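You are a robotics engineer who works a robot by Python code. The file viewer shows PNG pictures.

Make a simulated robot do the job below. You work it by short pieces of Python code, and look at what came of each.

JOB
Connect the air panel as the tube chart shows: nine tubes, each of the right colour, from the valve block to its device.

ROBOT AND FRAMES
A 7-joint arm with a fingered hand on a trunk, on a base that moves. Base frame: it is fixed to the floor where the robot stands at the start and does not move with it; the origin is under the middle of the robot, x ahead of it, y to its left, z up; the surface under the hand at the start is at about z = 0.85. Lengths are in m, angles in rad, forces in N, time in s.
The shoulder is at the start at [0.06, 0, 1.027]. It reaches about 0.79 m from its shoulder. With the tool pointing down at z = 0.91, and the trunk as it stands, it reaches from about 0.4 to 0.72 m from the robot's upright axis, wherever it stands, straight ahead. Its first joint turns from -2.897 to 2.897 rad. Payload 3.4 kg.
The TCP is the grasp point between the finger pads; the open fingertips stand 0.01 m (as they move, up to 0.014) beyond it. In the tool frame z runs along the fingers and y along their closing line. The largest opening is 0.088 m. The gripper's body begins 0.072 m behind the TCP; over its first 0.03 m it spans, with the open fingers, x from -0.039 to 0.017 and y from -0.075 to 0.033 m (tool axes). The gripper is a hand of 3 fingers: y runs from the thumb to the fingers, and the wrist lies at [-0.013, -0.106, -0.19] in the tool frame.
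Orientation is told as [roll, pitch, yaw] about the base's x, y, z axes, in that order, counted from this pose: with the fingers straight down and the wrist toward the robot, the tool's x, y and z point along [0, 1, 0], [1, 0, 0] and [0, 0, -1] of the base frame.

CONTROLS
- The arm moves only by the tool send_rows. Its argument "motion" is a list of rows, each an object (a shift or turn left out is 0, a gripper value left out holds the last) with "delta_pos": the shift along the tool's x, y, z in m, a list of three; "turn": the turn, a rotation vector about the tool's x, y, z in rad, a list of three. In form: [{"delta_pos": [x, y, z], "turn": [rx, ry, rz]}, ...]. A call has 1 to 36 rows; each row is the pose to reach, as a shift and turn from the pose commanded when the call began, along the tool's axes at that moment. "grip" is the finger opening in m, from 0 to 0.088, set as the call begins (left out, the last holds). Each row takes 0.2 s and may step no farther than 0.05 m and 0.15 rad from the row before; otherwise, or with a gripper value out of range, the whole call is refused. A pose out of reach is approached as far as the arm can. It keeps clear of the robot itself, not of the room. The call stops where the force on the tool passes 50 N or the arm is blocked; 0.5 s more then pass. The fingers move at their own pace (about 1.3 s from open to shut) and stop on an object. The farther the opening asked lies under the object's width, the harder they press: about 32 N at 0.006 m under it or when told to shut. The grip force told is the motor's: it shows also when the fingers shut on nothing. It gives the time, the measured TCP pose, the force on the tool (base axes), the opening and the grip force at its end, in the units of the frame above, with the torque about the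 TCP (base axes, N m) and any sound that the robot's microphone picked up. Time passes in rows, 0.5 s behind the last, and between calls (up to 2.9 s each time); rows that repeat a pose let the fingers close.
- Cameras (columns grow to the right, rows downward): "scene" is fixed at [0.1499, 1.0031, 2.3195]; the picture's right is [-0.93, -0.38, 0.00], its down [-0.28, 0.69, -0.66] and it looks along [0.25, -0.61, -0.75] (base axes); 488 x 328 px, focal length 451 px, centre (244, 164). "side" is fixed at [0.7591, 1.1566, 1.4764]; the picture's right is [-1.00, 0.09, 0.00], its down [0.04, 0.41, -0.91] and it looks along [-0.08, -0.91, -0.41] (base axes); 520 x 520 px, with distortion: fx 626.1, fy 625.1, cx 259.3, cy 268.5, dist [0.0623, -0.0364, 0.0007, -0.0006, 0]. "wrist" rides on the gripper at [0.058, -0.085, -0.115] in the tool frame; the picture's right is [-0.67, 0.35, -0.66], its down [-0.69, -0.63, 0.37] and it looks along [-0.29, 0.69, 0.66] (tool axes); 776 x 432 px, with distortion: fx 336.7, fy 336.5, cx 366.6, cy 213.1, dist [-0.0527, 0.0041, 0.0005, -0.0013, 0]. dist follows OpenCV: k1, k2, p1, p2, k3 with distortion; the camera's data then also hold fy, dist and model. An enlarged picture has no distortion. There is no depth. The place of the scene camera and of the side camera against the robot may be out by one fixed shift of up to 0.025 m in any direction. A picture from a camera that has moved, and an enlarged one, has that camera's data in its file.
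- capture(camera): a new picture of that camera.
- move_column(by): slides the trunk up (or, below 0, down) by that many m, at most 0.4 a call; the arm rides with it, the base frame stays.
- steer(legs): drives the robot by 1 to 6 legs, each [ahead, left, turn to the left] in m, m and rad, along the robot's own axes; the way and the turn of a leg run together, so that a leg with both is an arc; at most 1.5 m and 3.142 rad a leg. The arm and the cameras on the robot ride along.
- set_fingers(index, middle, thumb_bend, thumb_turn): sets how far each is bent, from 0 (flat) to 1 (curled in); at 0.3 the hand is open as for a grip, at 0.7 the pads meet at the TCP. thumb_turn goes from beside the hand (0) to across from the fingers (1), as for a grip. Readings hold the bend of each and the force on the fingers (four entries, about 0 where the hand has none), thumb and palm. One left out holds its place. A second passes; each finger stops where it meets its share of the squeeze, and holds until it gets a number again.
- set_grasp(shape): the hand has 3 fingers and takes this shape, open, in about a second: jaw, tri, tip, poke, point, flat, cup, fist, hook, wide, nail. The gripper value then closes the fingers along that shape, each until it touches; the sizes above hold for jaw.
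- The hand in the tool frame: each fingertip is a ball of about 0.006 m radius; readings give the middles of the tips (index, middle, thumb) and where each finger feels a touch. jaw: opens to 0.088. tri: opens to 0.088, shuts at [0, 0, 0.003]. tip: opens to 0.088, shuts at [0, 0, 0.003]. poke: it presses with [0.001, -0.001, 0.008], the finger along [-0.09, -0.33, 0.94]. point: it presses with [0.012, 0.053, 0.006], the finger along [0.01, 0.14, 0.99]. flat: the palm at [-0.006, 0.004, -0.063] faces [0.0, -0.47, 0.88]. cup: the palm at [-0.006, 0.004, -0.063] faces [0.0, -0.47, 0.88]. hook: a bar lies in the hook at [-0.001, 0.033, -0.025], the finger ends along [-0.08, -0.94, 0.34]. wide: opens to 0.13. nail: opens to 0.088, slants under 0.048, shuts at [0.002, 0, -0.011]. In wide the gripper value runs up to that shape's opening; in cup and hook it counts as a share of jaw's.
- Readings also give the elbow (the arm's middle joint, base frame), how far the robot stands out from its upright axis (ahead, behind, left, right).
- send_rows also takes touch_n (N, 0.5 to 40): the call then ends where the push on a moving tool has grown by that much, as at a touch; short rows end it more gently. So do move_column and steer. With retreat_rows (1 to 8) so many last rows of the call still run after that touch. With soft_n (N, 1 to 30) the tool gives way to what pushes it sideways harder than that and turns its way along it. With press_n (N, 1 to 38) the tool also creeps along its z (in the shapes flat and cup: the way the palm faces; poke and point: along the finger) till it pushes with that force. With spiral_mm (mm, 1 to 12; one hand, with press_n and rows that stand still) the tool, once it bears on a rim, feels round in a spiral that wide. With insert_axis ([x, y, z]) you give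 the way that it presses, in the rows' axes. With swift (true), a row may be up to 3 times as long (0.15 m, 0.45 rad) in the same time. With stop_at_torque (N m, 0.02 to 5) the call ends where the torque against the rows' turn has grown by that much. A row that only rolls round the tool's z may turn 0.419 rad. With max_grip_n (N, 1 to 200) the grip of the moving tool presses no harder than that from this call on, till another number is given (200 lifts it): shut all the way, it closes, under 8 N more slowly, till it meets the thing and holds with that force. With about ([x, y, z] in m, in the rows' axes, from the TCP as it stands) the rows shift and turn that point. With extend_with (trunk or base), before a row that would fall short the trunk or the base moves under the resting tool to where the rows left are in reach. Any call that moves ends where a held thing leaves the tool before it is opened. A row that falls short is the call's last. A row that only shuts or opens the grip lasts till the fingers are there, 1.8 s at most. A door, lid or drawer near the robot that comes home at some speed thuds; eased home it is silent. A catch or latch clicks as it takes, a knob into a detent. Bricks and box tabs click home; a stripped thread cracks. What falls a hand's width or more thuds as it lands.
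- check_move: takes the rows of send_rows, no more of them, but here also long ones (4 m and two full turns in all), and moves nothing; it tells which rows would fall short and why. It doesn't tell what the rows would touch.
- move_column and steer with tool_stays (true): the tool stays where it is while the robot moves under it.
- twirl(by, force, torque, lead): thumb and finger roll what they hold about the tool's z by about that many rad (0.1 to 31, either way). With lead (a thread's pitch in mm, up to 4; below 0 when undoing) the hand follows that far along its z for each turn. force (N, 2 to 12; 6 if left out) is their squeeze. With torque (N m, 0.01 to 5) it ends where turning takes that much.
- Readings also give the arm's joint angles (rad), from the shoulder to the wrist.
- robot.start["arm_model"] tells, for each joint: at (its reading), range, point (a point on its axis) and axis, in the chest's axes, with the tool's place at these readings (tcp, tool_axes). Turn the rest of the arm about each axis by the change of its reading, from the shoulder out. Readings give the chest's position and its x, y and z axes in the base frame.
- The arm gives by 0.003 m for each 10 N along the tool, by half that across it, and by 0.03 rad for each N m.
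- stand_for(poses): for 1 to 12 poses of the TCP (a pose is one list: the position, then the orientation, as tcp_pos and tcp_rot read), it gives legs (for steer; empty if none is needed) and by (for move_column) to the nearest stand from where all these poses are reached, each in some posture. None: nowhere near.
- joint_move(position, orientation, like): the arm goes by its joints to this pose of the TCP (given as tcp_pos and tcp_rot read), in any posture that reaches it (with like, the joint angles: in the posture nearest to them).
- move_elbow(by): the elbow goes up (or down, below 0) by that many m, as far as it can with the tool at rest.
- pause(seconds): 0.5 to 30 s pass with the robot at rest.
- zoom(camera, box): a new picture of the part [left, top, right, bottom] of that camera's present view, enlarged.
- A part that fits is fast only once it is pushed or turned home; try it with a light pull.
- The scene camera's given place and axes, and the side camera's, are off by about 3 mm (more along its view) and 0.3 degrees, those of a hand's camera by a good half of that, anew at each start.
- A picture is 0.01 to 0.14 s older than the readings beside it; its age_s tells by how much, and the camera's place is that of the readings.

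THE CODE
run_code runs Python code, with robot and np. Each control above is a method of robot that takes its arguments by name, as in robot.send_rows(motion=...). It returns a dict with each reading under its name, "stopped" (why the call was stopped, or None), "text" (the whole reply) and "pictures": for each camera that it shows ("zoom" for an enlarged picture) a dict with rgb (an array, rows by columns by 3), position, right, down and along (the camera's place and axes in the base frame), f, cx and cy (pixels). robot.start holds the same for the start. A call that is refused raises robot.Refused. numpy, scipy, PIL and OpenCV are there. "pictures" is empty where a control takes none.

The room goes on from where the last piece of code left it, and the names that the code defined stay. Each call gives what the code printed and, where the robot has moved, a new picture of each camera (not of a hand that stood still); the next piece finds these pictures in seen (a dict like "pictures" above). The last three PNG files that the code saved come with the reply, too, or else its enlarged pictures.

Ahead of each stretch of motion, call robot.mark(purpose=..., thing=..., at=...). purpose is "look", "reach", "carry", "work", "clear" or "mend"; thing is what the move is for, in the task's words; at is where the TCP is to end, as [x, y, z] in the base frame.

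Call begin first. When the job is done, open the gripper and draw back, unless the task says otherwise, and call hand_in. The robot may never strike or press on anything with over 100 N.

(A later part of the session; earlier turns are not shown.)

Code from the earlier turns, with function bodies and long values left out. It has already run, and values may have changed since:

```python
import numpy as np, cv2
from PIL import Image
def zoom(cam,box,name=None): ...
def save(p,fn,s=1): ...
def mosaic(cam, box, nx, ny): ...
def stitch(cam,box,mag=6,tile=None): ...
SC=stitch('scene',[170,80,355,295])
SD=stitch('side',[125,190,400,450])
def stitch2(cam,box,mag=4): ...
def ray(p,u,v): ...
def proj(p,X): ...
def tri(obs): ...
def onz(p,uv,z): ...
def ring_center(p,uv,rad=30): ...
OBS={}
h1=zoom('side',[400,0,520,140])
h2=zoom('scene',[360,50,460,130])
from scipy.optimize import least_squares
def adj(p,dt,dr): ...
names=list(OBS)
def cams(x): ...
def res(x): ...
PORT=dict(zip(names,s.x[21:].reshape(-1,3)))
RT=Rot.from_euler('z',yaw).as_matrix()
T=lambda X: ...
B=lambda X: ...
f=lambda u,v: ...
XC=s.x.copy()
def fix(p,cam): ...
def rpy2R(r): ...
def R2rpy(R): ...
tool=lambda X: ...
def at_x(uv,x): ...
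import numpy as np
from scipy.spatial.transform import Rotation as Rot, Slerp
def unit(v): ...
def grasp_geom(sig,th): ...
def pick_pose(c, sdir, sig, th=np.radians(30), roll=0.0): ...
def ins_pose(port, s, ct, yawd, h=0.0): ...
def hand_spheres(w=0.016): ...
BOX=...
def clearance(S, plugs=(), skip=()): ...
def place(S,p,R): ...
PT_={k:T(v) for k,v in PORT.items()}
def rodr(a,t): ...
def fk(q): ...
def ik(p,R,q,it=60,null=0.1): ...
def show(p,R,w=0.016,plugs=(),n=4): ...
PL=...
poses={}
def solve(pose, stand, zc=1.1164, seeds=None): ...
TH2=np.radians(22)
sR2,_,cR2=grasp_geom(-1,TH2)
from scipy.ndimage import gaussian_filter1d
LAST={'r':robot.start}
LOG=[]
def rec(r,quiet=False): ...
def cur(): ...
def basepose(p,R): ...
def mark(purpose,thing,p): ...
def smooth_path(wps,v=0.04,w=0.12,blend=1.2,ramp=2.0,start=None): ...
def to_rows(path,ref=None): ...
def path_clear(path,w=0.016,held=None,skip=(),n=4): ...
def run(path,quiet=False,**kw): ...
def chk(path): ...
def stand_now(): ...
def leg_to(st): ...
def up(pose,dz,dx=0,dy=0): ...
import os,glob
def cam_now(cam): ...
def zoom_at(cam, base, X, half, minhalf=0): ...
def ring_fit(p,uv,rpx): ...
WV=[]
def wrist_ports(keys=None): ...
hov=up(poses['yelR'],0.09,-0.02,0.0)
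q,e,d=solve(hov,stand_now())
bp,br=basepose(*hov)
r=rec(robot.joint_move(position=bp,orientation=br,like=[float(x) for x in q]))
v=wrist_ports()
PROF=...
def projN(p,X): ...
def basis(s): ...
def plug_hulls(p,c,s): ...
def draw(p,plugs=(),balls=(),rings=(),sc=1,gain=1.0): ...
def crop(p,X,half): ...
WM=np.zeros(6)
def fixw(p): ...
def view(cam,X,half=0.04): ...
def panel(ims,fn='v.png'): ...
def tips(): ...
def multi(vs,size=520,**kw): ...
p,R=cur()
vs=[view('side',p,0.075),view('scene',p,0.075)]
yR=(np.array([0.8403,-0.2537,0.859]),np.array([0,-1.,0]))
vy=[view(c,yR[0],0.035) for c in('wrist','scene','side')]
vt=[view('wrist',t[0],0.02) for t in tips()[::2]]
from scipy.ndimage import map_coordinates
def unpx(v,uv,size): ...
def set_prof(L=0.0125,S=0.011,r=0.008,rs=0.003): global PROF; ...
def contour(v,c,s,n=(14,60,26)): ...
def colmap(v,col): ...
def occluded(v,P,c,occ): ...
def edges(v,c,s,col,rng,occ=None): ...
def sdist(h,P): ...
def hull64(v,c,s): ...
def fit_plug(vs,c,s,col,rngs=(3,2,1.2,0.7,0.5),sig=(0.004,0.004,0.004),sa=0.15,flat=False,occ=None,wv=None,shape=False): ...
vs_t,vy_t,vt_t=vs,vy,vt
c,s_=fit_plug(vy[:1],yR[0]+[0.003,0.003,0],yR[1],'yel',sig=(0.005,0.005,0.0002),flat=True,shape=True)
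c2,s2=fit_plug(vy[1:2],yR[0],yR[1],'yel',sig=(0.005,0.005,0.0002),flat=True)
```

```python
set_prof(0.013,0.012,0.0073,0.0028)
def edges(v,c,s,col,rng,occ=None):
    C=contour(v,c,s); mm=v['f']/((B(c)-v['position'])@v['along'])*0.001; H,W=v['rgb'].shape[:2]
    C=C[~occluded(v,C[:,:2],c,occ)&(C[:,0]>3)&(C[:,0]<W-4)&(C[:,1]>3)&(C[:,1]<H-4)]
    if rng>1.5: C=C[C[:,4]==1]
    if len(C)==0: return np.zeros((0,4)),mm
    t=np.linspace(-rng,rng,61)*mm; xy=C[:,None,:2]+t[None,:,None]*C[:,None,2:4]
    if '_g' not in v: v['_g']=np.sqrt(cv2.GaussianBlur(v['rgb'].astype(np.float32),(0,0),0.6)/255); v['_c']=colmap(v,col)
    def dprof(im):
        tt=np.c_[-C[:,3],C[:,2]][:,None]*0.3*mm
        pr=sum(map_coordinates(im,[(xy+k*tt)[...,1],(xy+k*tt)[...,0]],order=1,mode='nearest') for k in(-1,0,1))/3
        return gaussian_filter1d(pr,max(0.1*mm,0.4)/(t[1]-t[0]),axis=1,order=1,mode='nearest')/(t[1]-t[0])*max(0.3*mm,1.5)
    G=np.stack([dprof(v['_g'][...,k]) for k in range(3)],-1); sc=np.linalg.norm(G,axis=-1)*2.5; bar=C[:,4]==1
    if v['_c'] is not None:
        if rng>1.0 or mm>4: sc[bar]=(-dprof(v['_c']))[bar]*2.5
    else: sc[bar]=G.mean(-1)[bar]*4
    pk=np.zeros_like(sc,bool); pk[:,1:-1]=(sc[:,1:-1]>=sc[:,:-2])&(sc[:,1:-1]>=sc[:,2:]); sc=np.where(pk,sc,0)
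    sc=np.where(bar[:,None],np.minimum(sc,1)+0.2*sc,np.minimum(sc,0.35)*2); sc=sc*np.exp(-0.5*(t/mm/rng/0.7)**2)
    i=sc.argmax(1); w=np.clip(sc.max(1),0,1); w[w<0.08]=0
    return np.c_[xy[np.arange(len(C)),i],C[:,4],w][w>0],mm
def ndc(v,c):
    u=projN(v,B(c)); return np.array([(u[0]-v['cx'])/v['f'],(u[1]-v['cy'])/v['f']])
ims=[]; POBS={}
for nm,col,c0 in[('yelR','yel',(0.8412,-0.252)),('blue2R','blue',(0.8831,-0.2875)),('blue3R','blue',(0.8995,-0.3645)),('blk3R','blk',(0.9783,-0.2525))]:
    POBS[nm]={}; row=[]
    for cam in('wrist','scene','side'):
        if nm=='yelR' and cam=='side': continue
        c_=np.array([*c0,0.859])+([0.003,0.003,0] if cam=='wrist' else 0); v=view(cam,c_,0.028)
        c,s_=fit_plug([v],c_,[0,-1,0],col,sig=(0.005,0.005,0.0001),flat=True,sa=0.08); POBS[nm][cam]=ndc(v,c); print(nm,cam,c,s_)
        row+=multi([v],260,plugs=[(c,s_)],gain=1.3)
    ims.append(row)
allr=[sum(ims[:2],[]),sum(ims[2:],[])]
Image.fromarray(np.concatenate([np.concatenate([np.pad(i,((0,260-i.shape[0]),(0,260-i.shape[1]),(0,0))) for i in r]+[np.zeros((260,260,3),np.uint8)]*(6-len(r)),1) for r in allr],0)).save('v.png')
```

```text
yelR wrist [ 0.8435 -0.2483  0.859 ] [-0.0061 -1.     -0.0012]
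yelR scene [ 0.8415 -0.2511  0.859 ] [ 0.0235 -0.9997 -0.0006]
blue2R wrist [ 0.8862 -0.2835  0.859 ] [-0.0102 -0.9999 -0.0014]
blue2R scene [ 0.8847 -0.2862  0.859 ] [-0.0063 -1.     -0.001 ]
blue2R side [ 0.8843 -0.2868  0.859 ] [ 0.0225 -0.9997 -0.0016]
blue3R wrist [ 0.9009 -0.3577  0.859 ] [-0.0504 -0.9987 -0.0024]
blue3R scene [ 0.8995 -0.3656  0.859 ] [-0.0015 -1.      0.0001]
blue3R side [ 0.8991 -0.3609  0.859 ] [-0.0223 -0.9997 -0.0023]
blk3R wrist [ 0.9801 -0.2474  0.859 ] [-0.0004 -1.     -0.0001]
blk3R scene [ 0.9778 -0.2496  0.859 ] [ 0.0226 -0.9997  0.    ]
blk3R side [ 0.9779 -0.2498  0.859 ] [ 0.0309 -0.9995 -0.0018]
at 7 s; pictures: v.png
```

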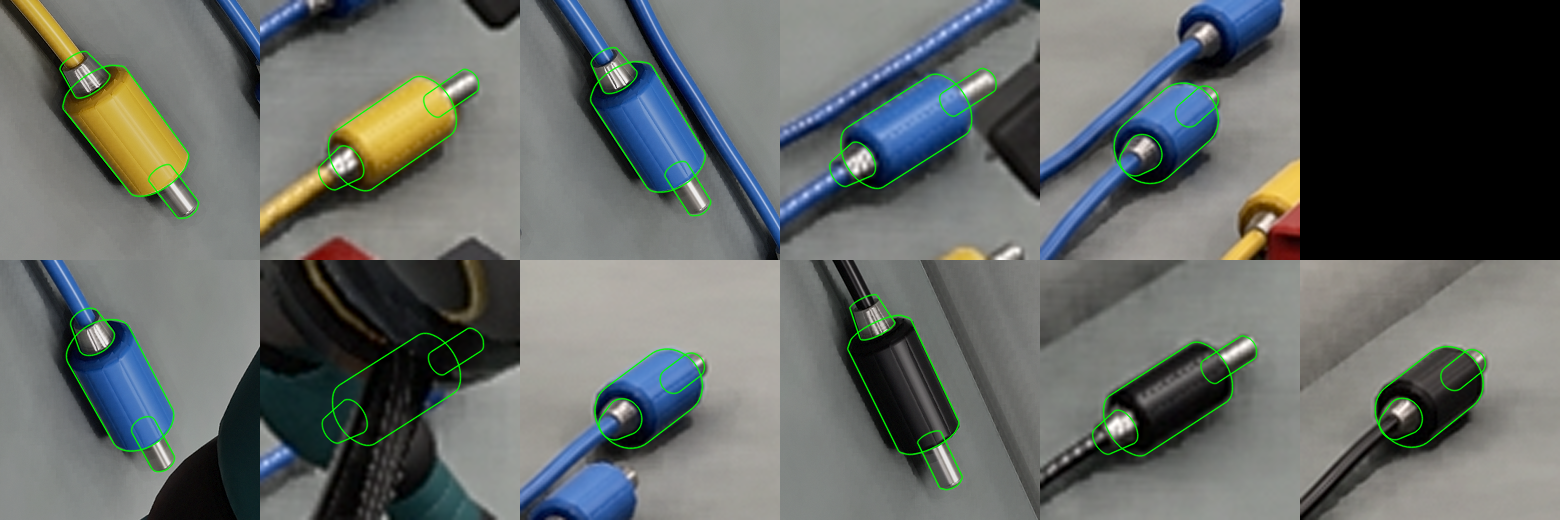

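```python
del POBS['blue3R']['scene']
for k in POBS: WV[-1]['obs'][k]=POBS[k]['wrist']
FO={'scene':{},'side':{}}
for k in names:
    FO['scene'][k]=(OBS[k]['SC']-[SC['cx'],SC['cy']])/SC['f']; FO['side'][k]=(OBS[k]['SD']-[SD['cx'],SD['cy']])/SD['f']
for k in POBS:
    for c in('scene','side'):
        if c in POBS[k]: FO[c][k]=POBS[k][c]
FT=np.array(LAST['r']['fingertips'])
# anchors: (wrist view index, camera, tool point, ndc, sigma m)
AN=[(2,'side',FT[0],unpx(vs_t[0],(194,403),800),0.0006),(2,'side',FT[2],unpx(vs_t[0],(697,441),800),0.0006),(2,'side',FT[1],unpx(vs_t[0],(215,366),800),0.001),
(2,'scene',FT[0],unpx(vs_t[1],(1036-804,331),800),0.0007),(2,'scene',FT[1],unpx(vs_t[1],(1084-804,278),800),0.001),(2,'scene',FT[2],unpx(vs_t[1],(1437-804,558),800),0.0008)]
nd=lambda h,uv,sc:(np.array(uv)/sc-[h['cx'],h['cy']])/h['f']
AN+=[(0,'side',FT[0],nd(h1,(228,678),1.5),0.001),(0,'side',FT[2],nd(h1,(438,671),1.5),0.001),(0,'scene',FT[0],nd(h2,(160,474),2),0.0012),(0,'scene',FT[2],nd(h2,(378,520),2),0.0012)]
WT=[(FT[0],unpx(vt_t[0],(224,280),520)),(FT[1],unpx(vt_t[0],(341,413),520)),(FT[2],unpx(vt_t[1],(730-524,345),520))]
def orth(M): U,_,Vt=np.linalg.svd(M); return U@Vt
CAM0={c:(np.array(robot.start['pictures'][c]['position']),orth(np.array([robot.start['pictures'][c][k] for k in('right','down','along')]).T)) for c in('scene','side')}
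PTS={k:PORT[k].copy() for k in names}
for k in POBS: PTS[k]=B([*PL[k[:-1]][1],0.859])
def calibrate(usetips=True,verbose=True):
    keys=list(PTS); nv=len(WV); idx={k:i for i,k in enumerate(keys)}
    mpos=np.mean([v['Rt'].T@(v['pos']-v['tcp']) for v in WV],0); mR=orth(np.mean([v['Rt'].T@v['R'] for v in WV],0))
    def pr(o,R,X): d=R.T@(X-o); return d[:2]/d[2],d[2]
    def res(x,det=False):
        X=x[21+6*nv:].reshape(-1,3); r=[]; D={}
        fc={'scene':(CAM0['scene'][0]+x[0:3]+x[3:6],Rot.from_rotvec(x[6:9]).as_matrix()@CAM0['scene'][1]),'side':(CAM0['side'][0]+x[0:3]+x[9:12],Rot.from_rotvec(x[12:15]).as_matrix()@CAM0['side'][1])}
        Rw=Rot.from_rotvec(x[18:21]).as_matrix()
        for c in fc:
            for k,uv in FO[c].items():
                u,z=pr(*fc[c],X[idx[k]]); r+=list((u-uv)*z/(0.0002 if k in names else 0.0004))
        hp=[]
        for i,v in enumerate(WV):
            n=x[21+6*i:27+6*i]; Rn=Rot.from_rotvec(n[3:]).as_matrix(); R=Rn@orth(v['R']); o=v['pos']+n[:3]
            Rt=R@mR.T; tp=o-Rt@mpos; hp.append((tp,Rt)); r+=list(n[:3]/0.0005)+list(n[3:]/0.001)+list((tp-v['tcp'])/0.001)
            for k,uv in v['obs'].items():
                u,z=pr(o+R@x[15:18],R@Rw,X[idx[k]]); r+=list((u-uv)*z/(0.0002 if k in names else 0.0003)); D[(i,k)]=(u-uv)*z*1e3
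        for j,(i,c,t,uv,sg) in enumerate(AN):
            u,z=pr(*fc[c],hp[i][0]+hp[i][1]@t); D[('an',j,c)]=(u-uv)*z*1e3
            if usetips: r+=list((u-uv)*z/sg)
        for j,(t,uv) in enumerate(WT):
            u,z=pr(mpos+mR@x[15:18],mR@Rw,t); D[('wt',j)]=(u-uv)*z*1e3
            if usetips: r+=list((u-uv)*z/0.0008)
        r+=list(x[0:3]/0.015)+list(x[3:6]/0.003)+list(x[6:9]/0.004)+list(x[9:12]/0.003)+list(x[12:15]/0.004)+list(x[15:18]/0.002)+list(x[18:21]/0.003)+list((X[:9,2]-X[:9,2].mean())/0.0002)
        return D if det else np.array(r)
    so=least_squares(res,np.r_[XC[:15],WM,np.zeros(6*nv),np.array([PTS[k] for k in keys]).ravel()],x_scale=1e-3)
    x=so.x; X=dict(zip(keys,x[21+6*nv:].reshape(-1,3)))
    if verbose:
        print('cost',so.cost,len(so.fun)); print((x[:21].reshape(-1,3)*1e3).round(1).tolist()); print('view noise',(x[21:21+6*nv].reshape(-1,6)*1e3).round(1).tolist())
        print({k:v.round(1).tolist() for k,v in res(x,True).items() if k[0] in('an','wt') or np.abs(v).max()>0.4})
        print({k:T(X[k]).round(4).tolist() for k in keys if k in('P','5','REG','PA','BL','VA') or k not in names})
    return x,X
xa,Xa=calibrate(False); xb,Xb=calibrate(True)
```

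```text
cost 7.796686752822609 185
[[-3.1, 19.0, 10.3], [0.9, -0.1, 0.2], [2.4, -2.7, -3.0], [-1.1, 0.9, 0.2], [-0.1, -2.1, 3.1], [1.1, -0.3, 2.0], [-0.7, 2.8, -2.7]]
view noise [[0.2, 0.1, 0.1, 0.1, -0.5, 0.4], [-0.3, -0.2, -0.3, -0.2, 0.6, -0.5], [0.1, 0.1, 0.1, -0.0, 0.0, 0.1]]
{('an', 0, 'side'): [-2.6, 0.2], ('an', 1, 'side'): [-3.0, -0.4], ('an', 2, 'side'): [-3.5, -0.6], ('an', 3, 'scene'): [-0.7, -2.1], ('an', 4, 'scene'): [-1.9, -1.9], ('an', 5, 'scene'): [-2.1, -1.8], ('an', 6, 'side'): [-4.2, 0.4], ('an', 7, 'side'): [-4.8, 0.5], ('an', 8, 'scene'): [-1.7, -1.8], ('an', 9, 'scene'): [-3.5, -1.9], ('wt', 0): [0.9, -0.3], ('wt', 1): [0.7, -2.0], ('wt', 2): [1.9, -4.3]}
{'P': [0.5966, 0.2363, 0.8932], '5': [0.5969, -0.0362, 0.8932], 'REG': [0.6064, 0.3353, 0.9042], 'PA': [0.7744, 0.1753, 0.9144], 'BL': [0.7749, -0.1351, 0.9145], 'VA': [0.605, -0.1653, 0.8953], 'yelR': [0.8453, -0.2497, 0.8601], 'blue2R': [0.8888, -0.2855, 0.8594], 'blue3R': [0.9039, -0.3603, 0.8592], 'blk3R': [0.9828, -0.2492, 0.8591]}
cost 16.521352118614903 211
[[0.3, 14.6, 9.9], [0.5, -0.5, -0.1], [3.2, -3.4, -3.6], [-0.5, 1.1, 0.5], [0.5, -2.0, 2.4], [2.1, -1.7, 5.3], [-1.8, 3.9, -1.8]]
view noise [[0.2, -0.2, 0.1, -0.6, -0.5, -0.3], [-0.2, 0.0, -0.2, 0.3, 0.3, -0.1], [0.1, 0.3, 0.0, 0.1, 0.1, 0.2]]
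{('an', 0, 'side'): [0.2, 0.4], ('an', 1, 'side'): [-0.0, -0.1], ('an', 2, 'side'): [-0.7, -0.4], ('an', 3, 'scene'): [0.8, -0.3], ('an', 4, 'scene'): [-0.3, -0.1], ('an', 5, 'scene'): [-0.3, 0.0], ('an', 6, 'side'): [-0.2, 0.0], ('an', 7, 'side'): [-0.6, 0.2], ('an', 8, 'scene'): [1.3, -0.4], ('an', 9, 'scene'): [-0.3, -0.5], ('wt', 0): [-0.2, 0.9], ('wt', 1): [-0.3, -0.7], ('wt', 2): [0.1, -1.2]}
{'P': [0.6007, 0.2347, 0.8928], '5': [0.6007, -0.0373, 0.8928], 'REG': [0.6106, 0.3336, 0.9038], 'PA': [0.7785, 0.1736, 0.9139], 'BL': [0.7785, -0.1364, 0.914], 'VA': [0.6086, -0.1663, 0.8949], 'yelR': [0.8484, -0.2505, 0.86], 'blue2R': [0.8922, -0.2865, 0.8589], 'blue3R': [0.9073, -0.3614, 0.8586], 'blk3R': [0.9861, -0.2504, 0.8587]}
at 7 s; pictures: none, as the robot has not moved
```

```python
def adopt(x,X):
    global XC,WM,PORT,PT_,BOX,PL
    old=np.mean([T(PORT[k]) for k in names],0)
    XC=x[:15].copy(); WM=x[15:21].copy(); PTS.update(X); PORT={k:X[k] for k in names}; PT_={k:T(v) for k,v in PORT.items()}
    d=np.mean(list(PT_.values()),0)-old; print('shift',d)
    BOX={k:(b[0]+d[0],b[1]+d[0],b[2]+d[1],b[3]+d[1],b[4]+(d[2] if k!='table' else 0)) for k,b in BOX.items()}
    PL={k:tuple(tuple(np.array(e)+d[:2]) for e in v) for k,v in PL.items()}
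adopt(xb,Xb)
vy=[view(c,T(PTS['yelR']),0.03) for c in('wrist','scene')]
c,s_=fit_plug(vy,T(PTS['yelR']),[0,-1,0],'yel',flat=True,wv=[1,0.6]); print(c,s_)
c[2]=0.859; s_[2]=0; PK=(c,unit(s_))
G=pick_pose(*PK,-1,TH2,0.0)
path=smooth_path([up(G,0.05),up(G,0.018)],v=0.02,w=0.08); print(len(path),path_clear(path,0.05)); chk(path)
mark('reach','yellow tube, right plug',G[0])
r=run(path,grip=0.03); print(r['fingertips'],r['bend'])
p,R=cur()
vs=[view(cm,p-[0,0,0.008],0.04) for cm in('wrist','scene','side')]
panel(multi(vs,520,plugs=[PK],balls=tips(),gain=1.4))
```

```text
shift [ 0.0078 -0.0006 -0.0008]
[ 0.8498 -0.2518  0.8579] [-0.0067 -1.     -0.0011]
6 [('plate', (0.0156, 'tip', 5)), ('table', (0.0185, 'tip', 5)), ('blow', (0.0347, 'camera', 5)), ('rodG', (0.0853, 'camera', 5))]
every row is in reach
fingertips at the last pose, as now bent (base frame): [[0.713, -0.598, 0.877], [0.708, -0.611, 0.882], [0.621, -0.56, 0.88]]
t 9.0 stop None | tcp [ 0.8497 -0.2486  0.8816] F [-0.1  0.   1. ] w 0.0315 gf 0.1 | chest z 1.1171 q [ 0.23  1.32 -0.05  0.65 -0.24  0.47 -0.19]
   err mm [-0.2 -1.9  0.5] mrad [-1.   0.   4.5]
[[0.0048, 0.021, 0.0028], [-0.0084, 0.0211, 0.0034], [0.0001, -0.0222, 0.0019]] [0.57, 0.57, 0.55, 1.0]
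at 9 s; pictures: scene, wrist, side, v.png
```

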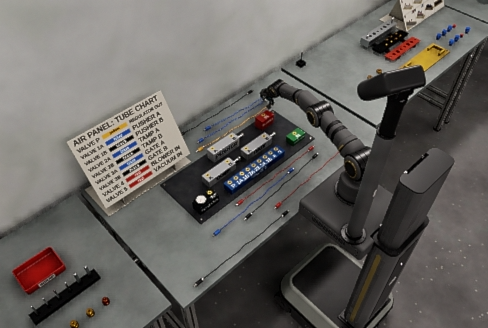

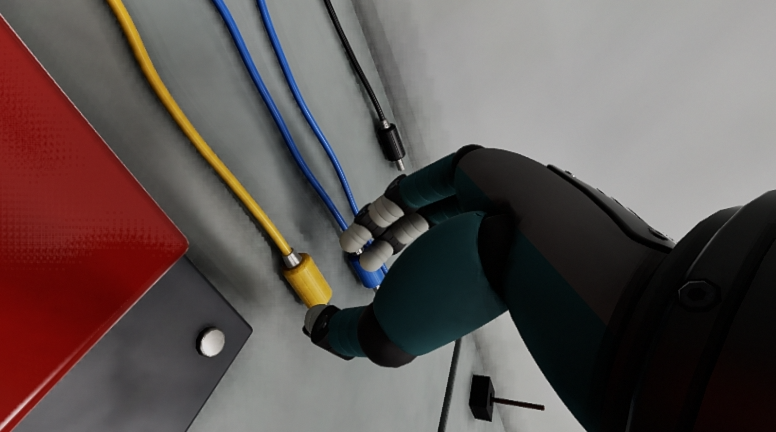

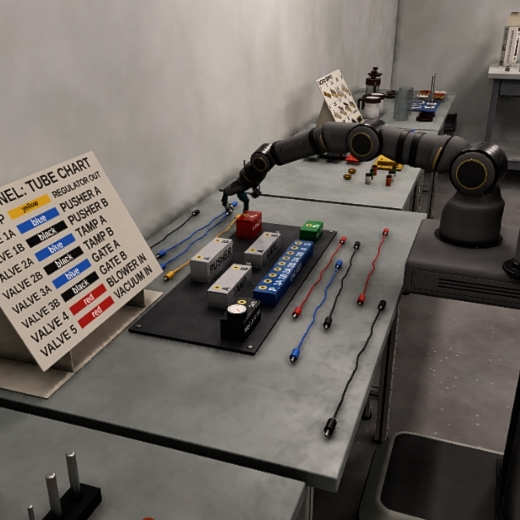

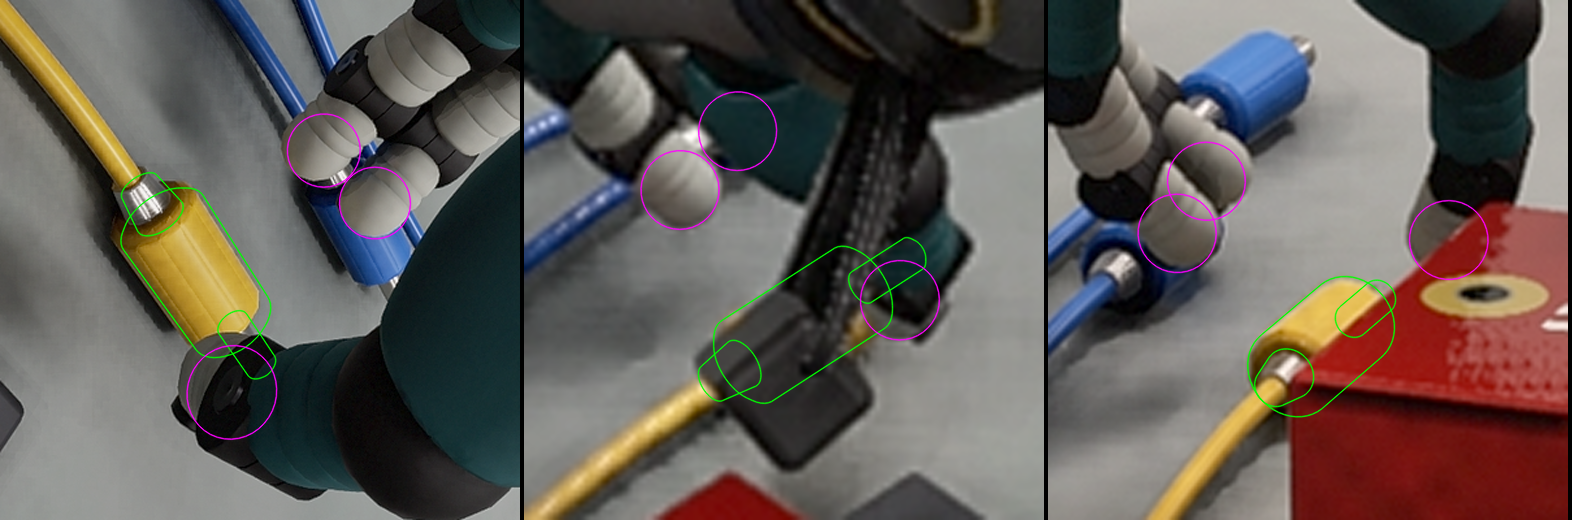

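```python
MNT=[(v['Rt'].T@(v['pos']-v['tcp']),v['Rt'].T@v['R']) for v in WV]
MP=np.mean([m[0] for m in MNT],0); MR=orth(np.mean([m[1] for m in MNT],0))
def cur_cam():
    b=cam_now('wrist'); R=orth(np.array([b['right'],b['down'],b['along']]).T); Rt=R@MR.T
    return T(np.array(b['position'])-Rt@MP),RT.T@Rt
def occ_now(pose=None):
    p,R=pose or cur_cam(); S=hand_spheres(max(LAST['r']['gripper_width'],0.012)); S[S[:,4]==0,:3]=LAST['r']['fingertips']
    return place(S[S[:,4]!=7],p,R)
pc=cur_cam(); print(pc[0]-cur()[0])
c,s_=fit_plug(vs[:1],*PK,'yel',flat=True,sig=(0.003,0.003,0.0005),occ=occ_now(pc)); print(c,s_)
panel(multi(vs[:1],520,plugs=[(c,s_)],gain=1.4))
s_[2]=0; PK=(c,unit(s_)); G=pick_pose(*PK,-1,TH2,0.0); print(G[0])
def run(path,quiet=False,ref=None,**kw):
    assert len(path)<=36,len(path)
    r=rec(robot.send_rows(motion=to_rows(path,ref),**kw),quiet); p,R=cur()
    if not quiet: print('   err mm',((p-path[-1][0])*1000).round(1),'mrad',(Rot.from_matrix(R@path[-1][1].T).as_rotvec()*1000).round(1))
    return r
path=[up(G,dz) for dz in(0.013,0.008,0.004,0.002,0.001,0.0,-0.001,-0.002,-0.003,-0.004,-0.005)]
r=run(path,ref=pc,touch_n=2.0); print(r['text']); p,R=cur_cam(); print([ (p+R@np.array(t))[2]-0.006 for t in r['fingertips']])
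```

```text
[-0.0002  0.0007 -0.0009]
[ 0.8488 -0.2497  0.8589] [-0.0143 -0.9999  0.    ]
[ 0.8489 -0.2445  0.863 ]
t 11.7 stop stopped in row 11: the force on the tool changed by as much as was asked; the commanded pose now lies on the row's line, as far along as the tool got | tcp [ 0.8481 -0.2449  0.8632] F [0.2 0.8 2.6] w 0.0299 gf 0.0 | chest z 1.1171 q [ 0.21  1.36 -0.08  0.62 -0.24  0.45 -0.14]
   err mm [-0.8 -0.4  5.2] mrad [-0. -1. -2.]
time: 11.7
tcp_pos: [0.6672, -0.578, 0.8632]
tcp_rot: [-0.384, -0.001, -0.449]
contact_force: [0.5, 0.7, 2.6]
wrist_torque: [0.0, -0.06, 0.01]
gripper_width: 0.0299
grasp_force: 0.0
shape: jaw
bend: [0.56, 0.57, 0.55, 1.0]
finger forces: [2.1, 0.1, 0.0, 0.0, 0.0, 0.0]
fingertips: [[0.0048, 0.021, 0.0047], [-0.0084, 0.0211, 0.0034], [0.0001, -0.0222, 0.0019]]
touch: [[0.0081, 0.022, 0.0095], -, -]
joint angles: [0.209, 1.365, -0.079, 0.623, -0.241, 0.45, -0.14]
elbow: [0.3663, -0.2893, 1.1367]
joints allow a turn about the tool's z of: [0.698, -0.175]
trunk travel left (down, up): [-0.59, 0.0]
robot x, y, heading: [0.1041, -0.1051, -0.438]
stands out: [0.762, 0.277, 0.28, 0.277]
chest position: [0.1068, -0.1031, 1.1171]
chest axes: [[0.9046, -0.4263, 0.0], [0.4263, 0.9046, -0.0004], [0.0002, 0.0004, 1.0]]
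stopped in row 11: the force on the tool changed by as much as was asked; the commanded pose now lies on the row's line, as far along as the tool got
[np.float64(0.8497403716244573), np.float64(0.8558838375664707), np.float64(0.8539445951773647)]
at 12 s; pictures: scene, wrist, side, v.png
```

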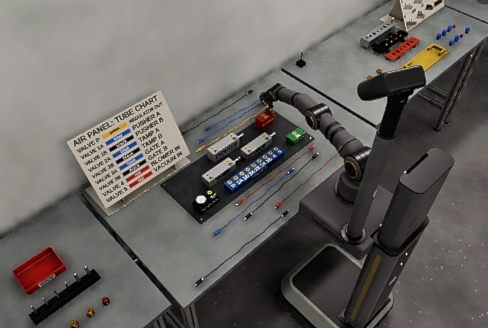

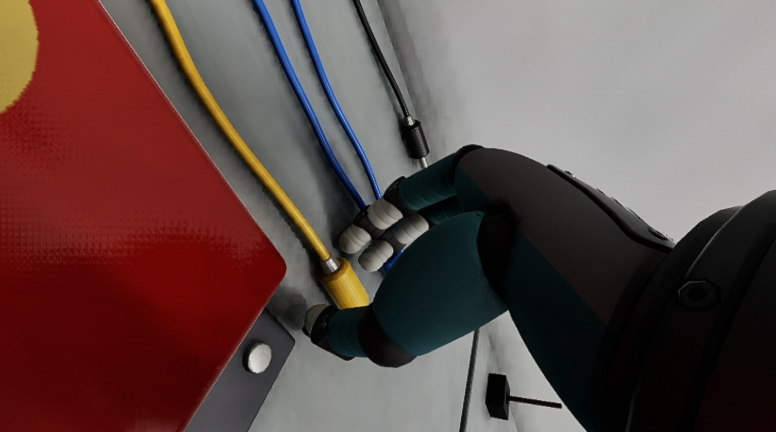

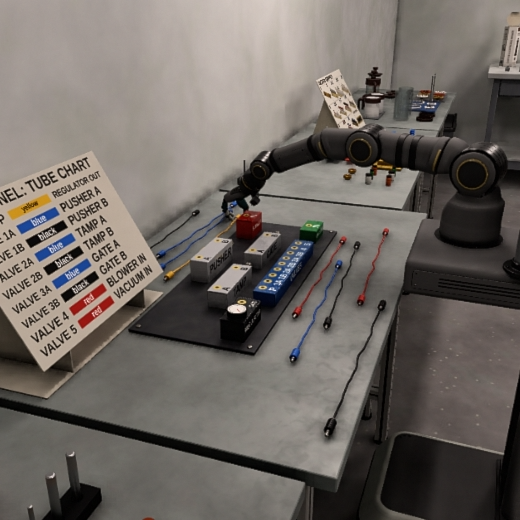

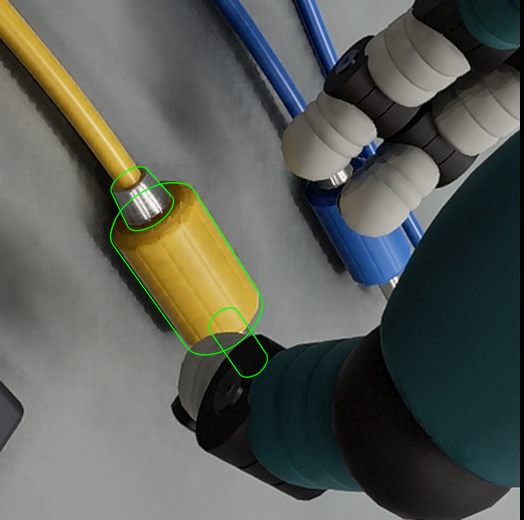

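```python
p,R=cur()
r=run([(p+[0,0,0.0003],R)]*2,grip=0.0,max_grip_n=25); print(r['text'])
p,R=cur()
vs=[view(cm,p-[0,0,0.004],0.035) for cm in('wrist','scene','side')]
panel(multi(vs,520,plugs=[PK],gain=1.4))
```

```text
t 13.3 stop None | tcp [ 0.8464 -0.2448  0.8634] F [ 0.6 -0.3  2.1] w 0.0059 gf 24.7 | chest z 1.1171 q [ 0.21  1.36 -0.08  0.64 -0.24  0.45 -0.14]
   err mm [-1.7  0.1 -0.1] mrad [ 0.  2. -0.]
time: 13.3
tcp_pos: [0.6657, -0.5772, 0.8634]
tcp_rot: [-0.384, 0.001, -0.449]
contact_force: [0.4, -0.5, 2.1]
wrist_torque: [-0.03, 0.04, -0.02]
gripper_width: 0.0059
grasp_force: 24.7
shape: jaw
bend: [0.67, 0.7, 0.64, 1.0]
finger forces: [16.5, 7.0, 0.0, 0.0, 23.7, 0.0]
fingertips: [[0.0038, 0.0066, 0.0037], [-0.0092, 0.0067, 0.0031], [-0.0016, -0.0131, 0.0017]]
touch: [[0.0043, 0.0044, 0.004], [-0.0085, 0.0035, 0.0068], [-0.0005, -0.0103, 0.0031]]
joint angles: [0.209, 1.356, -0.08, 0.635, -0.241, 0.447, -0.14]
elbow: [0.3645, -0.2852, 1.1385]
joints allow a turn about the tool's z of: [0.698, -0.175]
trunk travel left (down, up): [-0.59, 0.0]
robot x, y, heading: [0.1041, -0.1051, -0.438]
stands out: [0.75, 0.277, 0.28, 0.277]
chest position: [0.1067, -0.1031, 1.1171]
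chest axes: [[0.9046, -0.4264, 0.0001], [0.4264, 0.9046, -0.0004], [0.0001, 0.0004, 1.0]]
at 13 s; pictures: scene, wrist, side, v.png
```

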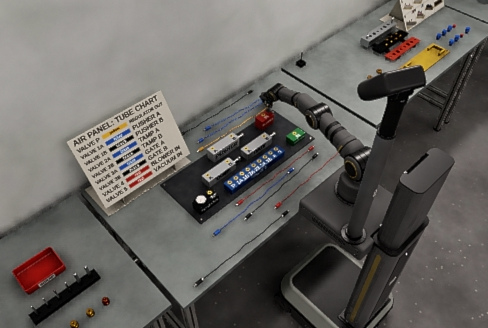

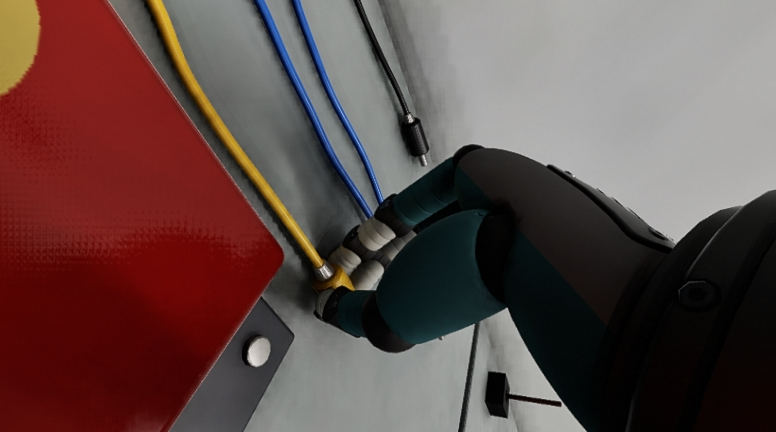

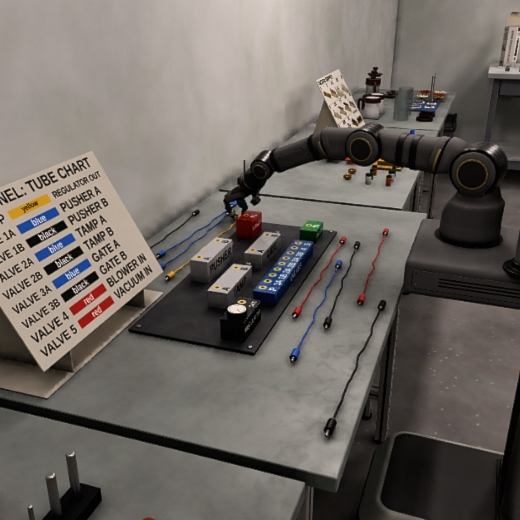

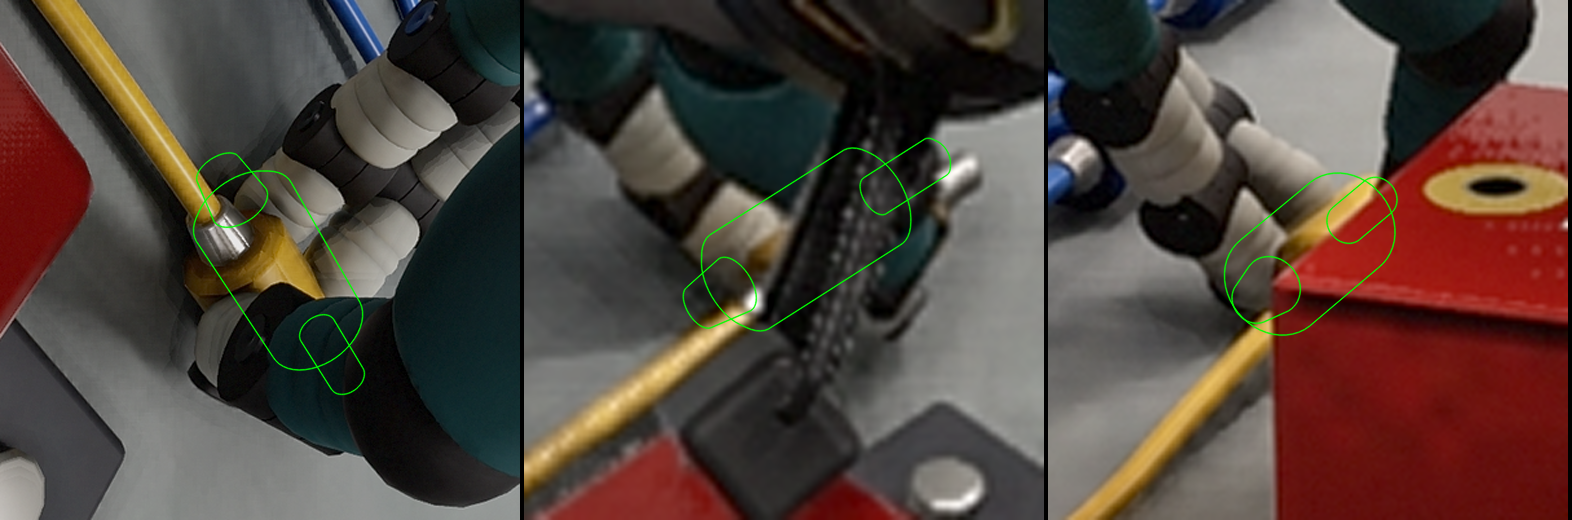

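```python
def simq(path,q=None,null=0.02):
    st=stand_now(); Rb=Rot.from_euler('z',st[2]).as_matrix(); o=np.array([st[0],st[1],LAST['r']['chest position'][2]]); q=np.array(LAST['r']['joint angles']) if q is None else q; out=[]
    for p,R in path:
        q,e=ik(Rb.T@(p-o),Rb.T@R,q,it=12,null=null); out.append(np.r_[q,e])
    return np.array(out)
def slerp(Ra,Rb,t): return Rot.from_rotvec(Rot.from_matrix(Rb@Ra.T).as_rotvec()*t).as_matrix()@Ra
HELD=(sR2,cR2+[0,-0.003,-0.001])
H=ins_pose(PT_['REG'],*HELD,5,h=0.035); p,R=cur()
wps=[(p+[-0.005,0,0.07],R),(np.array([0.79,-0.12,1.06]),slerp(R,H[1],0.25)),(np.array([0.71,0.12,1.09]),slerp(R,H[1],0.7)),up(H,0.08,0.01,-0.02),H]
path=smooth_path(wps,v=0.035,w=0.11); print(len(path),path_clear(path[2:],0.008,HELD)); chk(path); print(simq(path)[::3].round(2))
```

```text
25 [('reg', (0.024, 'tip', 22)), ('gauge', (0.0343, 'tip', 22)), ('tamp', (0.0518, 'middle', 22)), ('blow', (0.0536, 'thumb', 0))]
every row is in reach
fingertips at the last pose, as now bent (base frame): [[0.707, 0.045, 0.957], [0.705, 0.04, 0.947], [0.687, 0.048, 0.954]]
[[ 0.2   1.31 -0.09  0.69 -0.24  0.44 -0.13  0.  ]
 [ 0.22  1.01 -0.    0.94 -0.2   0.51 -0.17  0.  ]
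 [ 0.26  0.75  0.14  1.14 -0.07  0.62 -0.18  0.  ]
 [ 0.31  0.58  0.28  1.33  0.14  0.65 -0.17  0.  ]
 [ 0.34  0.47  0.41  1.54  0.44  0.57 -0.22  0.  ]
 [ 0.34  0.42  0.53  1.74  0.92  0.45 -0.45  0.  ]
 [ 0.32  0.5   0.7   1.91  1.73  0.35 -1.14  0.  ]
 [-0.05  0.63  0.48  1.95  2.42  0.6  -1.66  0.  ]
 [-0.23  0.82  0.35  1.89  2.56  0.75 -1.79  0.  ]]
at 13 s; pictures: scene, wrist, side
```

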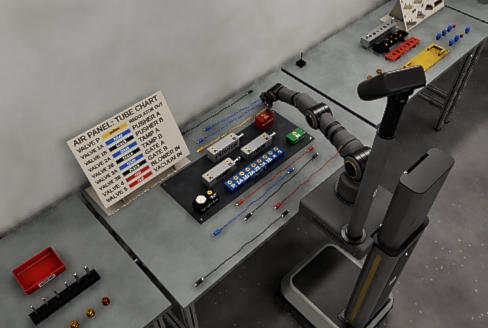

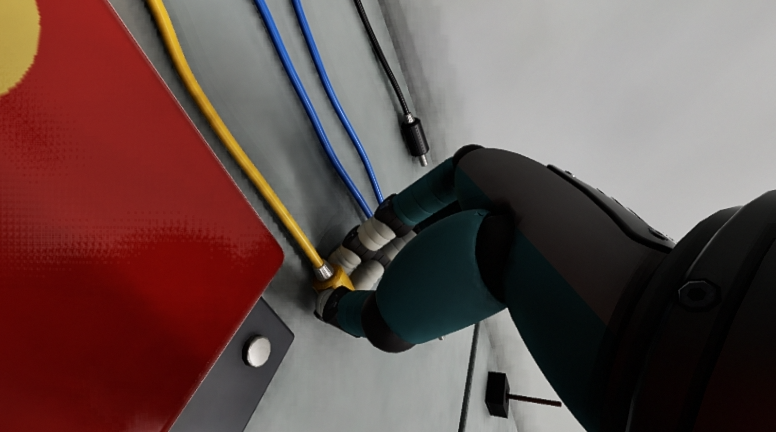

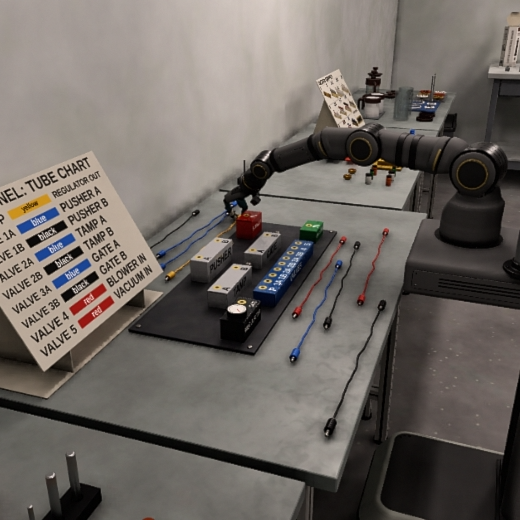

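```python
mark('carry','yellow tube to REGULATOR OUT',ins_pose(PT_['REG'],*HELD,5)[0])
r=run(path); print(r['fingertips'],r.get('touch'),r['finger forces'])
p,R=cur(); c=p+R@HELD[1]; s_=R@HELD[0]
vs=[view(cm,c-[0,0,0.012],0.045) for cm in('wrist','scene','side')]
panel(multi(vs,520,plugs=[(c,s_)],rings=[PT_['REG']],gain=1.4))
```

```text
t 17.1 stop stopped in row 17: the held thing left the tool; the commanded pose is now the measured one | tcp [0.7175 0.1079 1.0817] F [ 0.2  0.1 -0.7] w 0.0 gf 17.5 | chest z 1.1171 q [ 0.44  0.47  0.64  1.67  0.62  0.46 -0.27]
   err mm [ 103.6 -222.8  125.1] mrad [-520.9  -17.5  -22.4]
[[0.0048, 0.0037, 0.0039], [-0.0099, 0.0021, 0.0029], [0.0002, -0.0056, 0.0023]] None [0.0, 0.0, 0.1, 0.0, 0.1, 0.0]
at 17 s; pictures: scene, wrist, side, v.png
```

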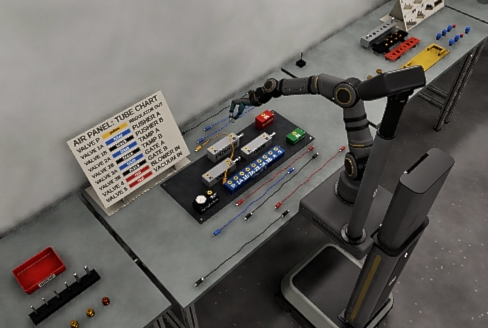

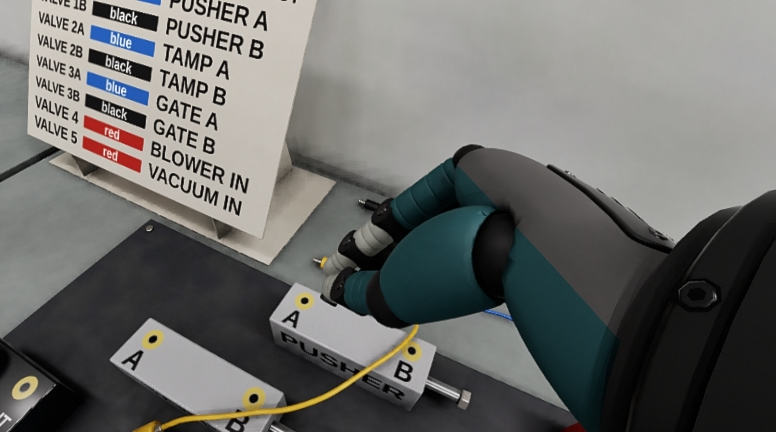

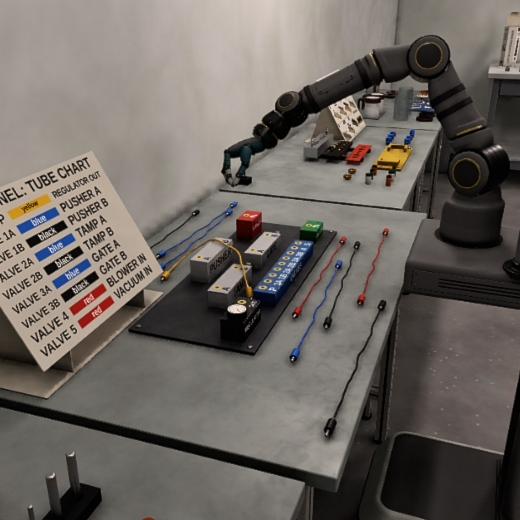

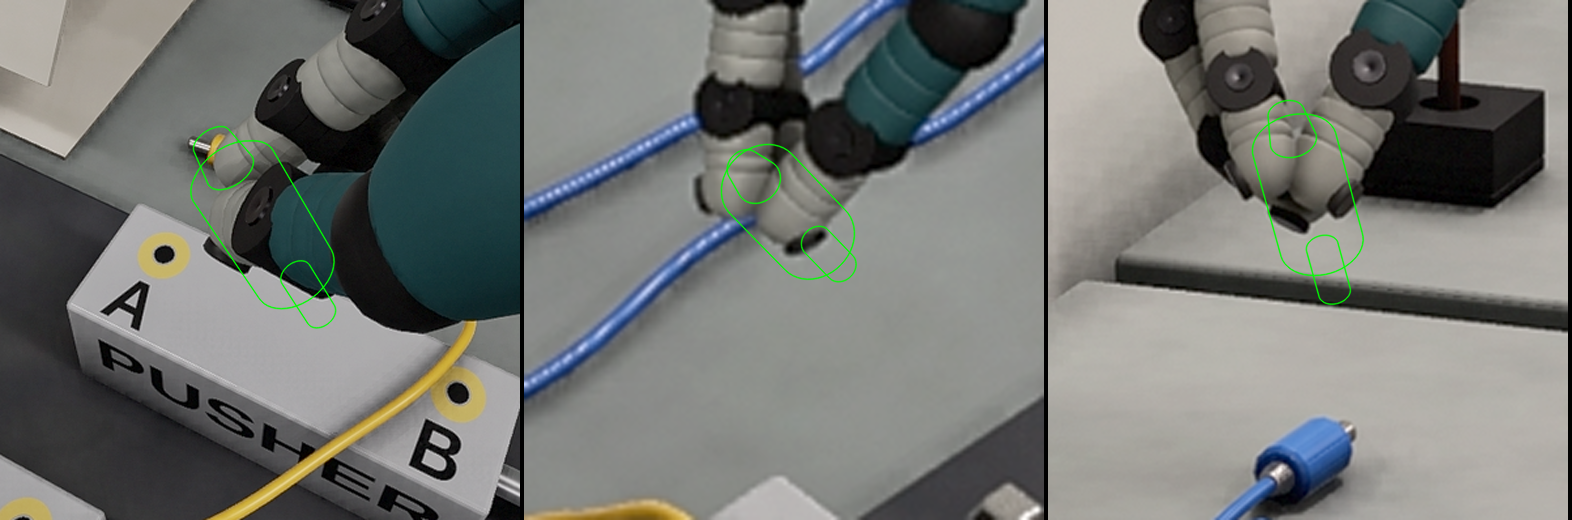

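```python
ctr=np.array([0.72,0.19,0.89])
va=[view('scene',ctr,0.2),view('side',ctr,0.2)]
panel(multi(va,800,gain=1.3),'a.png')
yR_guess=np.array([0.635,0.25,0.87])
vb=[view(cm,yR_guess,0.05) for cm in('wrist','scene','side')]
panel(multi(vb,520,gain=1.5),'b.png')
for l in LOG[-3:]: print(l['time'],l['fingertips'],l.get('touch'),l['bend'])
```

```text
11.7 [[0.0048, 0.021, 0.0047], [-0.0084, 0.0211, 0.0034], [0.0001, -0.0222, 0.0019]] [[0.0081, 0.022, 0.0095], None, None] [0.56, 0.57, 0.55, 1.0]
13.3 [[0.0038, 0.0066, 0.0037], [-0.0092, 0.0067, 0.0031], [-0.0016, -0.0131, 0.0017]] [[0.0043, 0.0044, 0.004], [-0.0085, 0.0035, 0.0068], [-0.0005, -0.0103, 0.0031]] [0.67, 0.7, 0.64, 1.0]
17.1 [[0.0048, 0.0037, 0.0039], [-0.0099, 0.0021, 0.0029], [0.0002, -0.0056, 0.0023]] None [0.7, 0.71, 0.7, 1.0]
at 17 s; pictures: a.png, b.png
```

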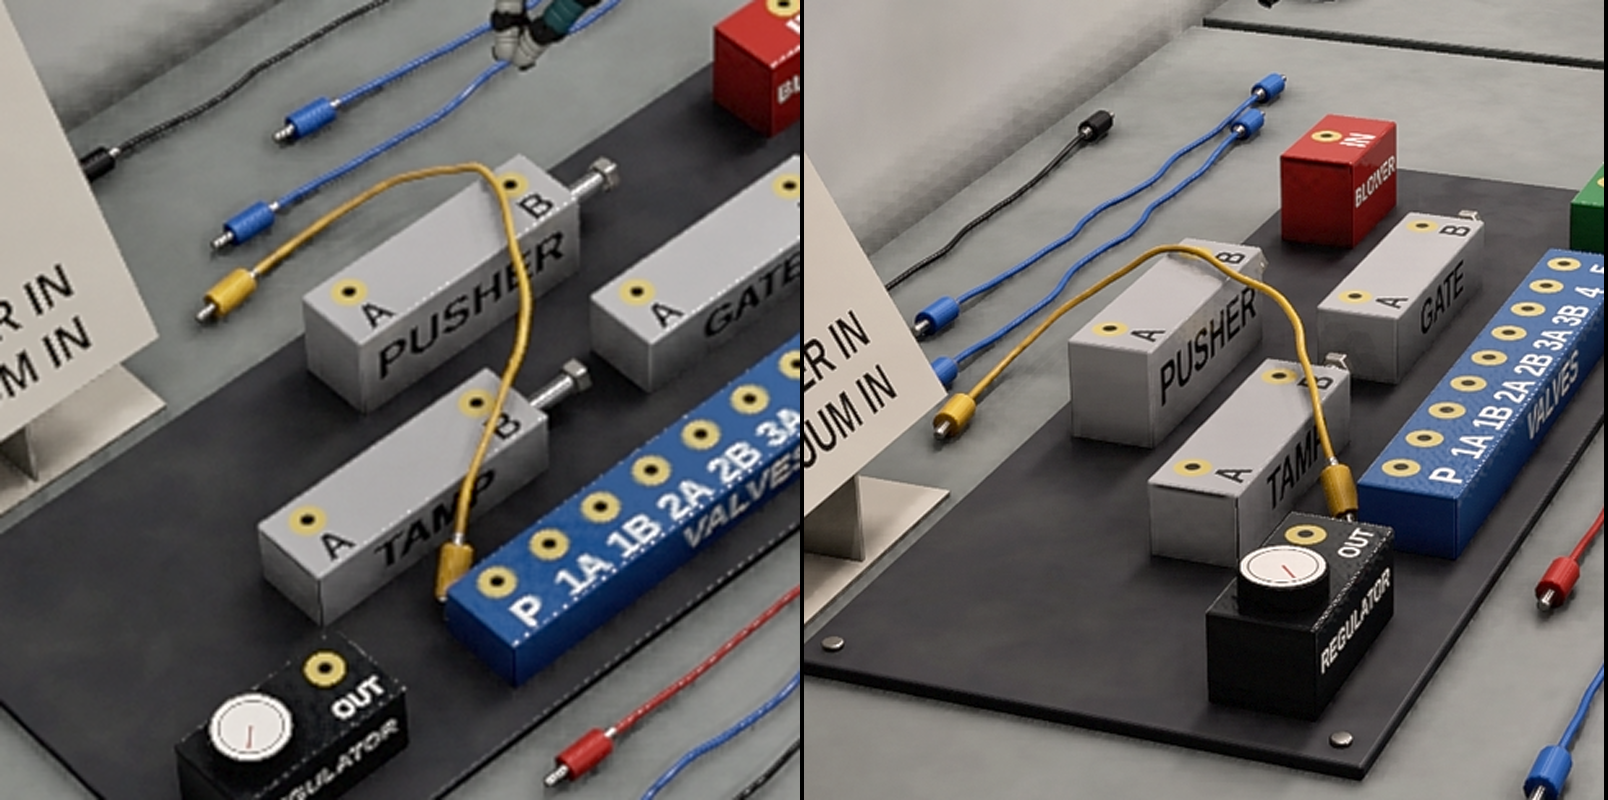

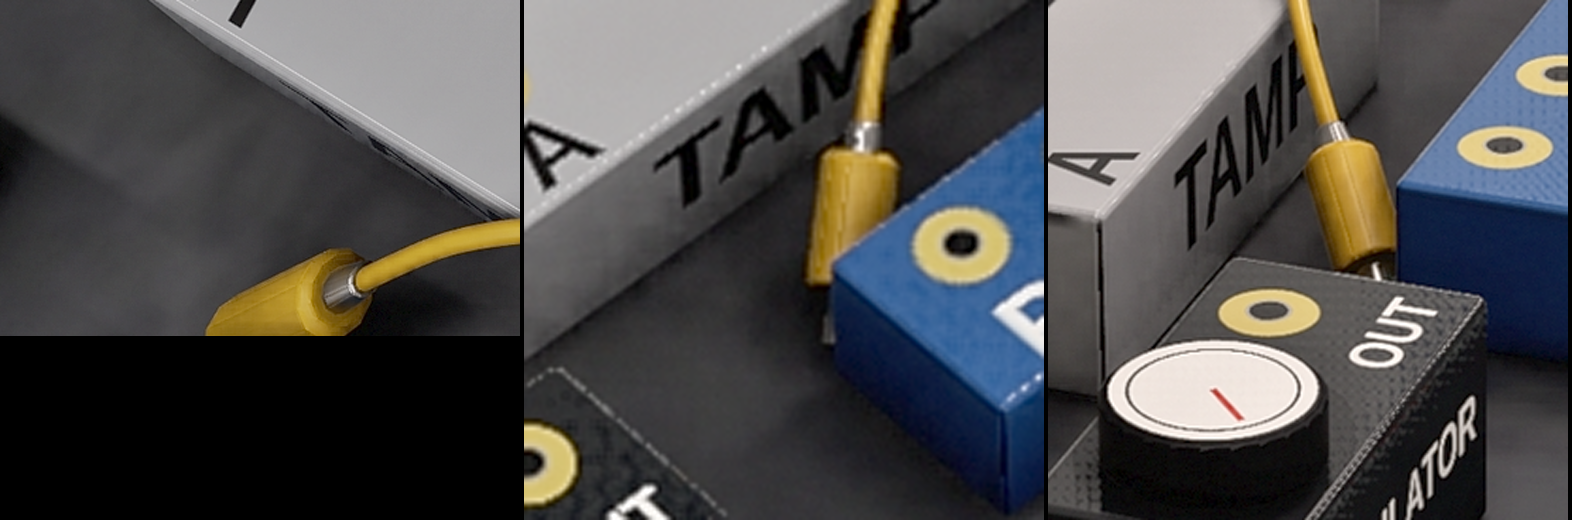

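```python
for f_ in('a.png','b.png'): os.remove(f_)
mark('mend','yellow tube',cur()[0])
r=rec(robot.set_grasp(shape='tip')); print(r['text'])
p,R=cur()
vs=[view(cm,p+R@[0,0,-0.02],0.075) for cm in('scene','side')]
panel(multi(vs,700,balls=tips(),gain=1.5),'a.png')
vb=[view(cm,[0.855,0.182,0.86],0.03) for cm in('wrist','scene','side')]
c,s_=fit_plug(vb,[0.853,0.183,0.861],[0,1,-0.15],'yel',sa=0.3,sig=(0.006,0.006,0.003),rngs=(4,3,2,1.2,0.7,0.5)); print(c,s_); YL=(c,s_)
vc=[view(cm,[0.63,0.235,0.875],0.035) for cm in('scene','side')]
a=tri([(vc[0],projN(vc[0],B([0.63,0.235,0.875])))]+[(vc[1],projN(vc[1],B([0.63,0.235,0.875])))])
panel(multi(vb,320,plugs=[YL],gain=1.3)+multi(vc,320,gain=1.5),'b.png')
```

```text
t 18.2 stop None | tcp [0.7173 0.1082 1.0818] F [-0.5  0.3  0. ] w 0.0798 gf 0.1 | chest z 1.1171 q [ 0.44  0.47  0.64  1.67  0.62  0.46 -0.26]
time: 18.2
tcp_pos: [0.6966, -0.2026, 1.0818]
tcp_rot: [0.663, 0.021, -0.374]
contact_force: [-0.3, 0.5, 0.0]
wrist_torque: [0.01, 0.0, -0.01]
gripper_width: 0.0798
grasp_force: 0.1
shape: tip
bend: [0.34, 0.92, 0.33, 0.98]
finger forces: [0.0, 0.0, 0.0, 0.0, 0.0, 0.1]
fingertips: [[0.0007, 0.0432, 0.0035], [-0.0084, -0.0044, -0.037], [-0.001, -0.0467, 0.0032]]
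joint angles: [0.443, 0.471, 0.635, 1.667, 0.621, 0.463, -0.265]
elbow: [0.2664, -0.2217, 1.3377]
trunk travel left (down, up): [-0.59, 0.0]
robot x, y, heading: [0.1041, -0.1051, -0.438]
stands out: [0.626, 0.277, 0.28, 0.277]
chest position: [0.1067, -0.1029, 1.1171]
chest axes: [[0.9046, -0.4264, 0.0001], [0.4264, 0.9046, -0.0005], [0.0001, 0.0005, 1.0]]
[0.855  0.1845 0.8585] [-0.028   0.9547 -0.2962]
at 18 s; pictures: scene, wrist, side, a.png, b.png
```

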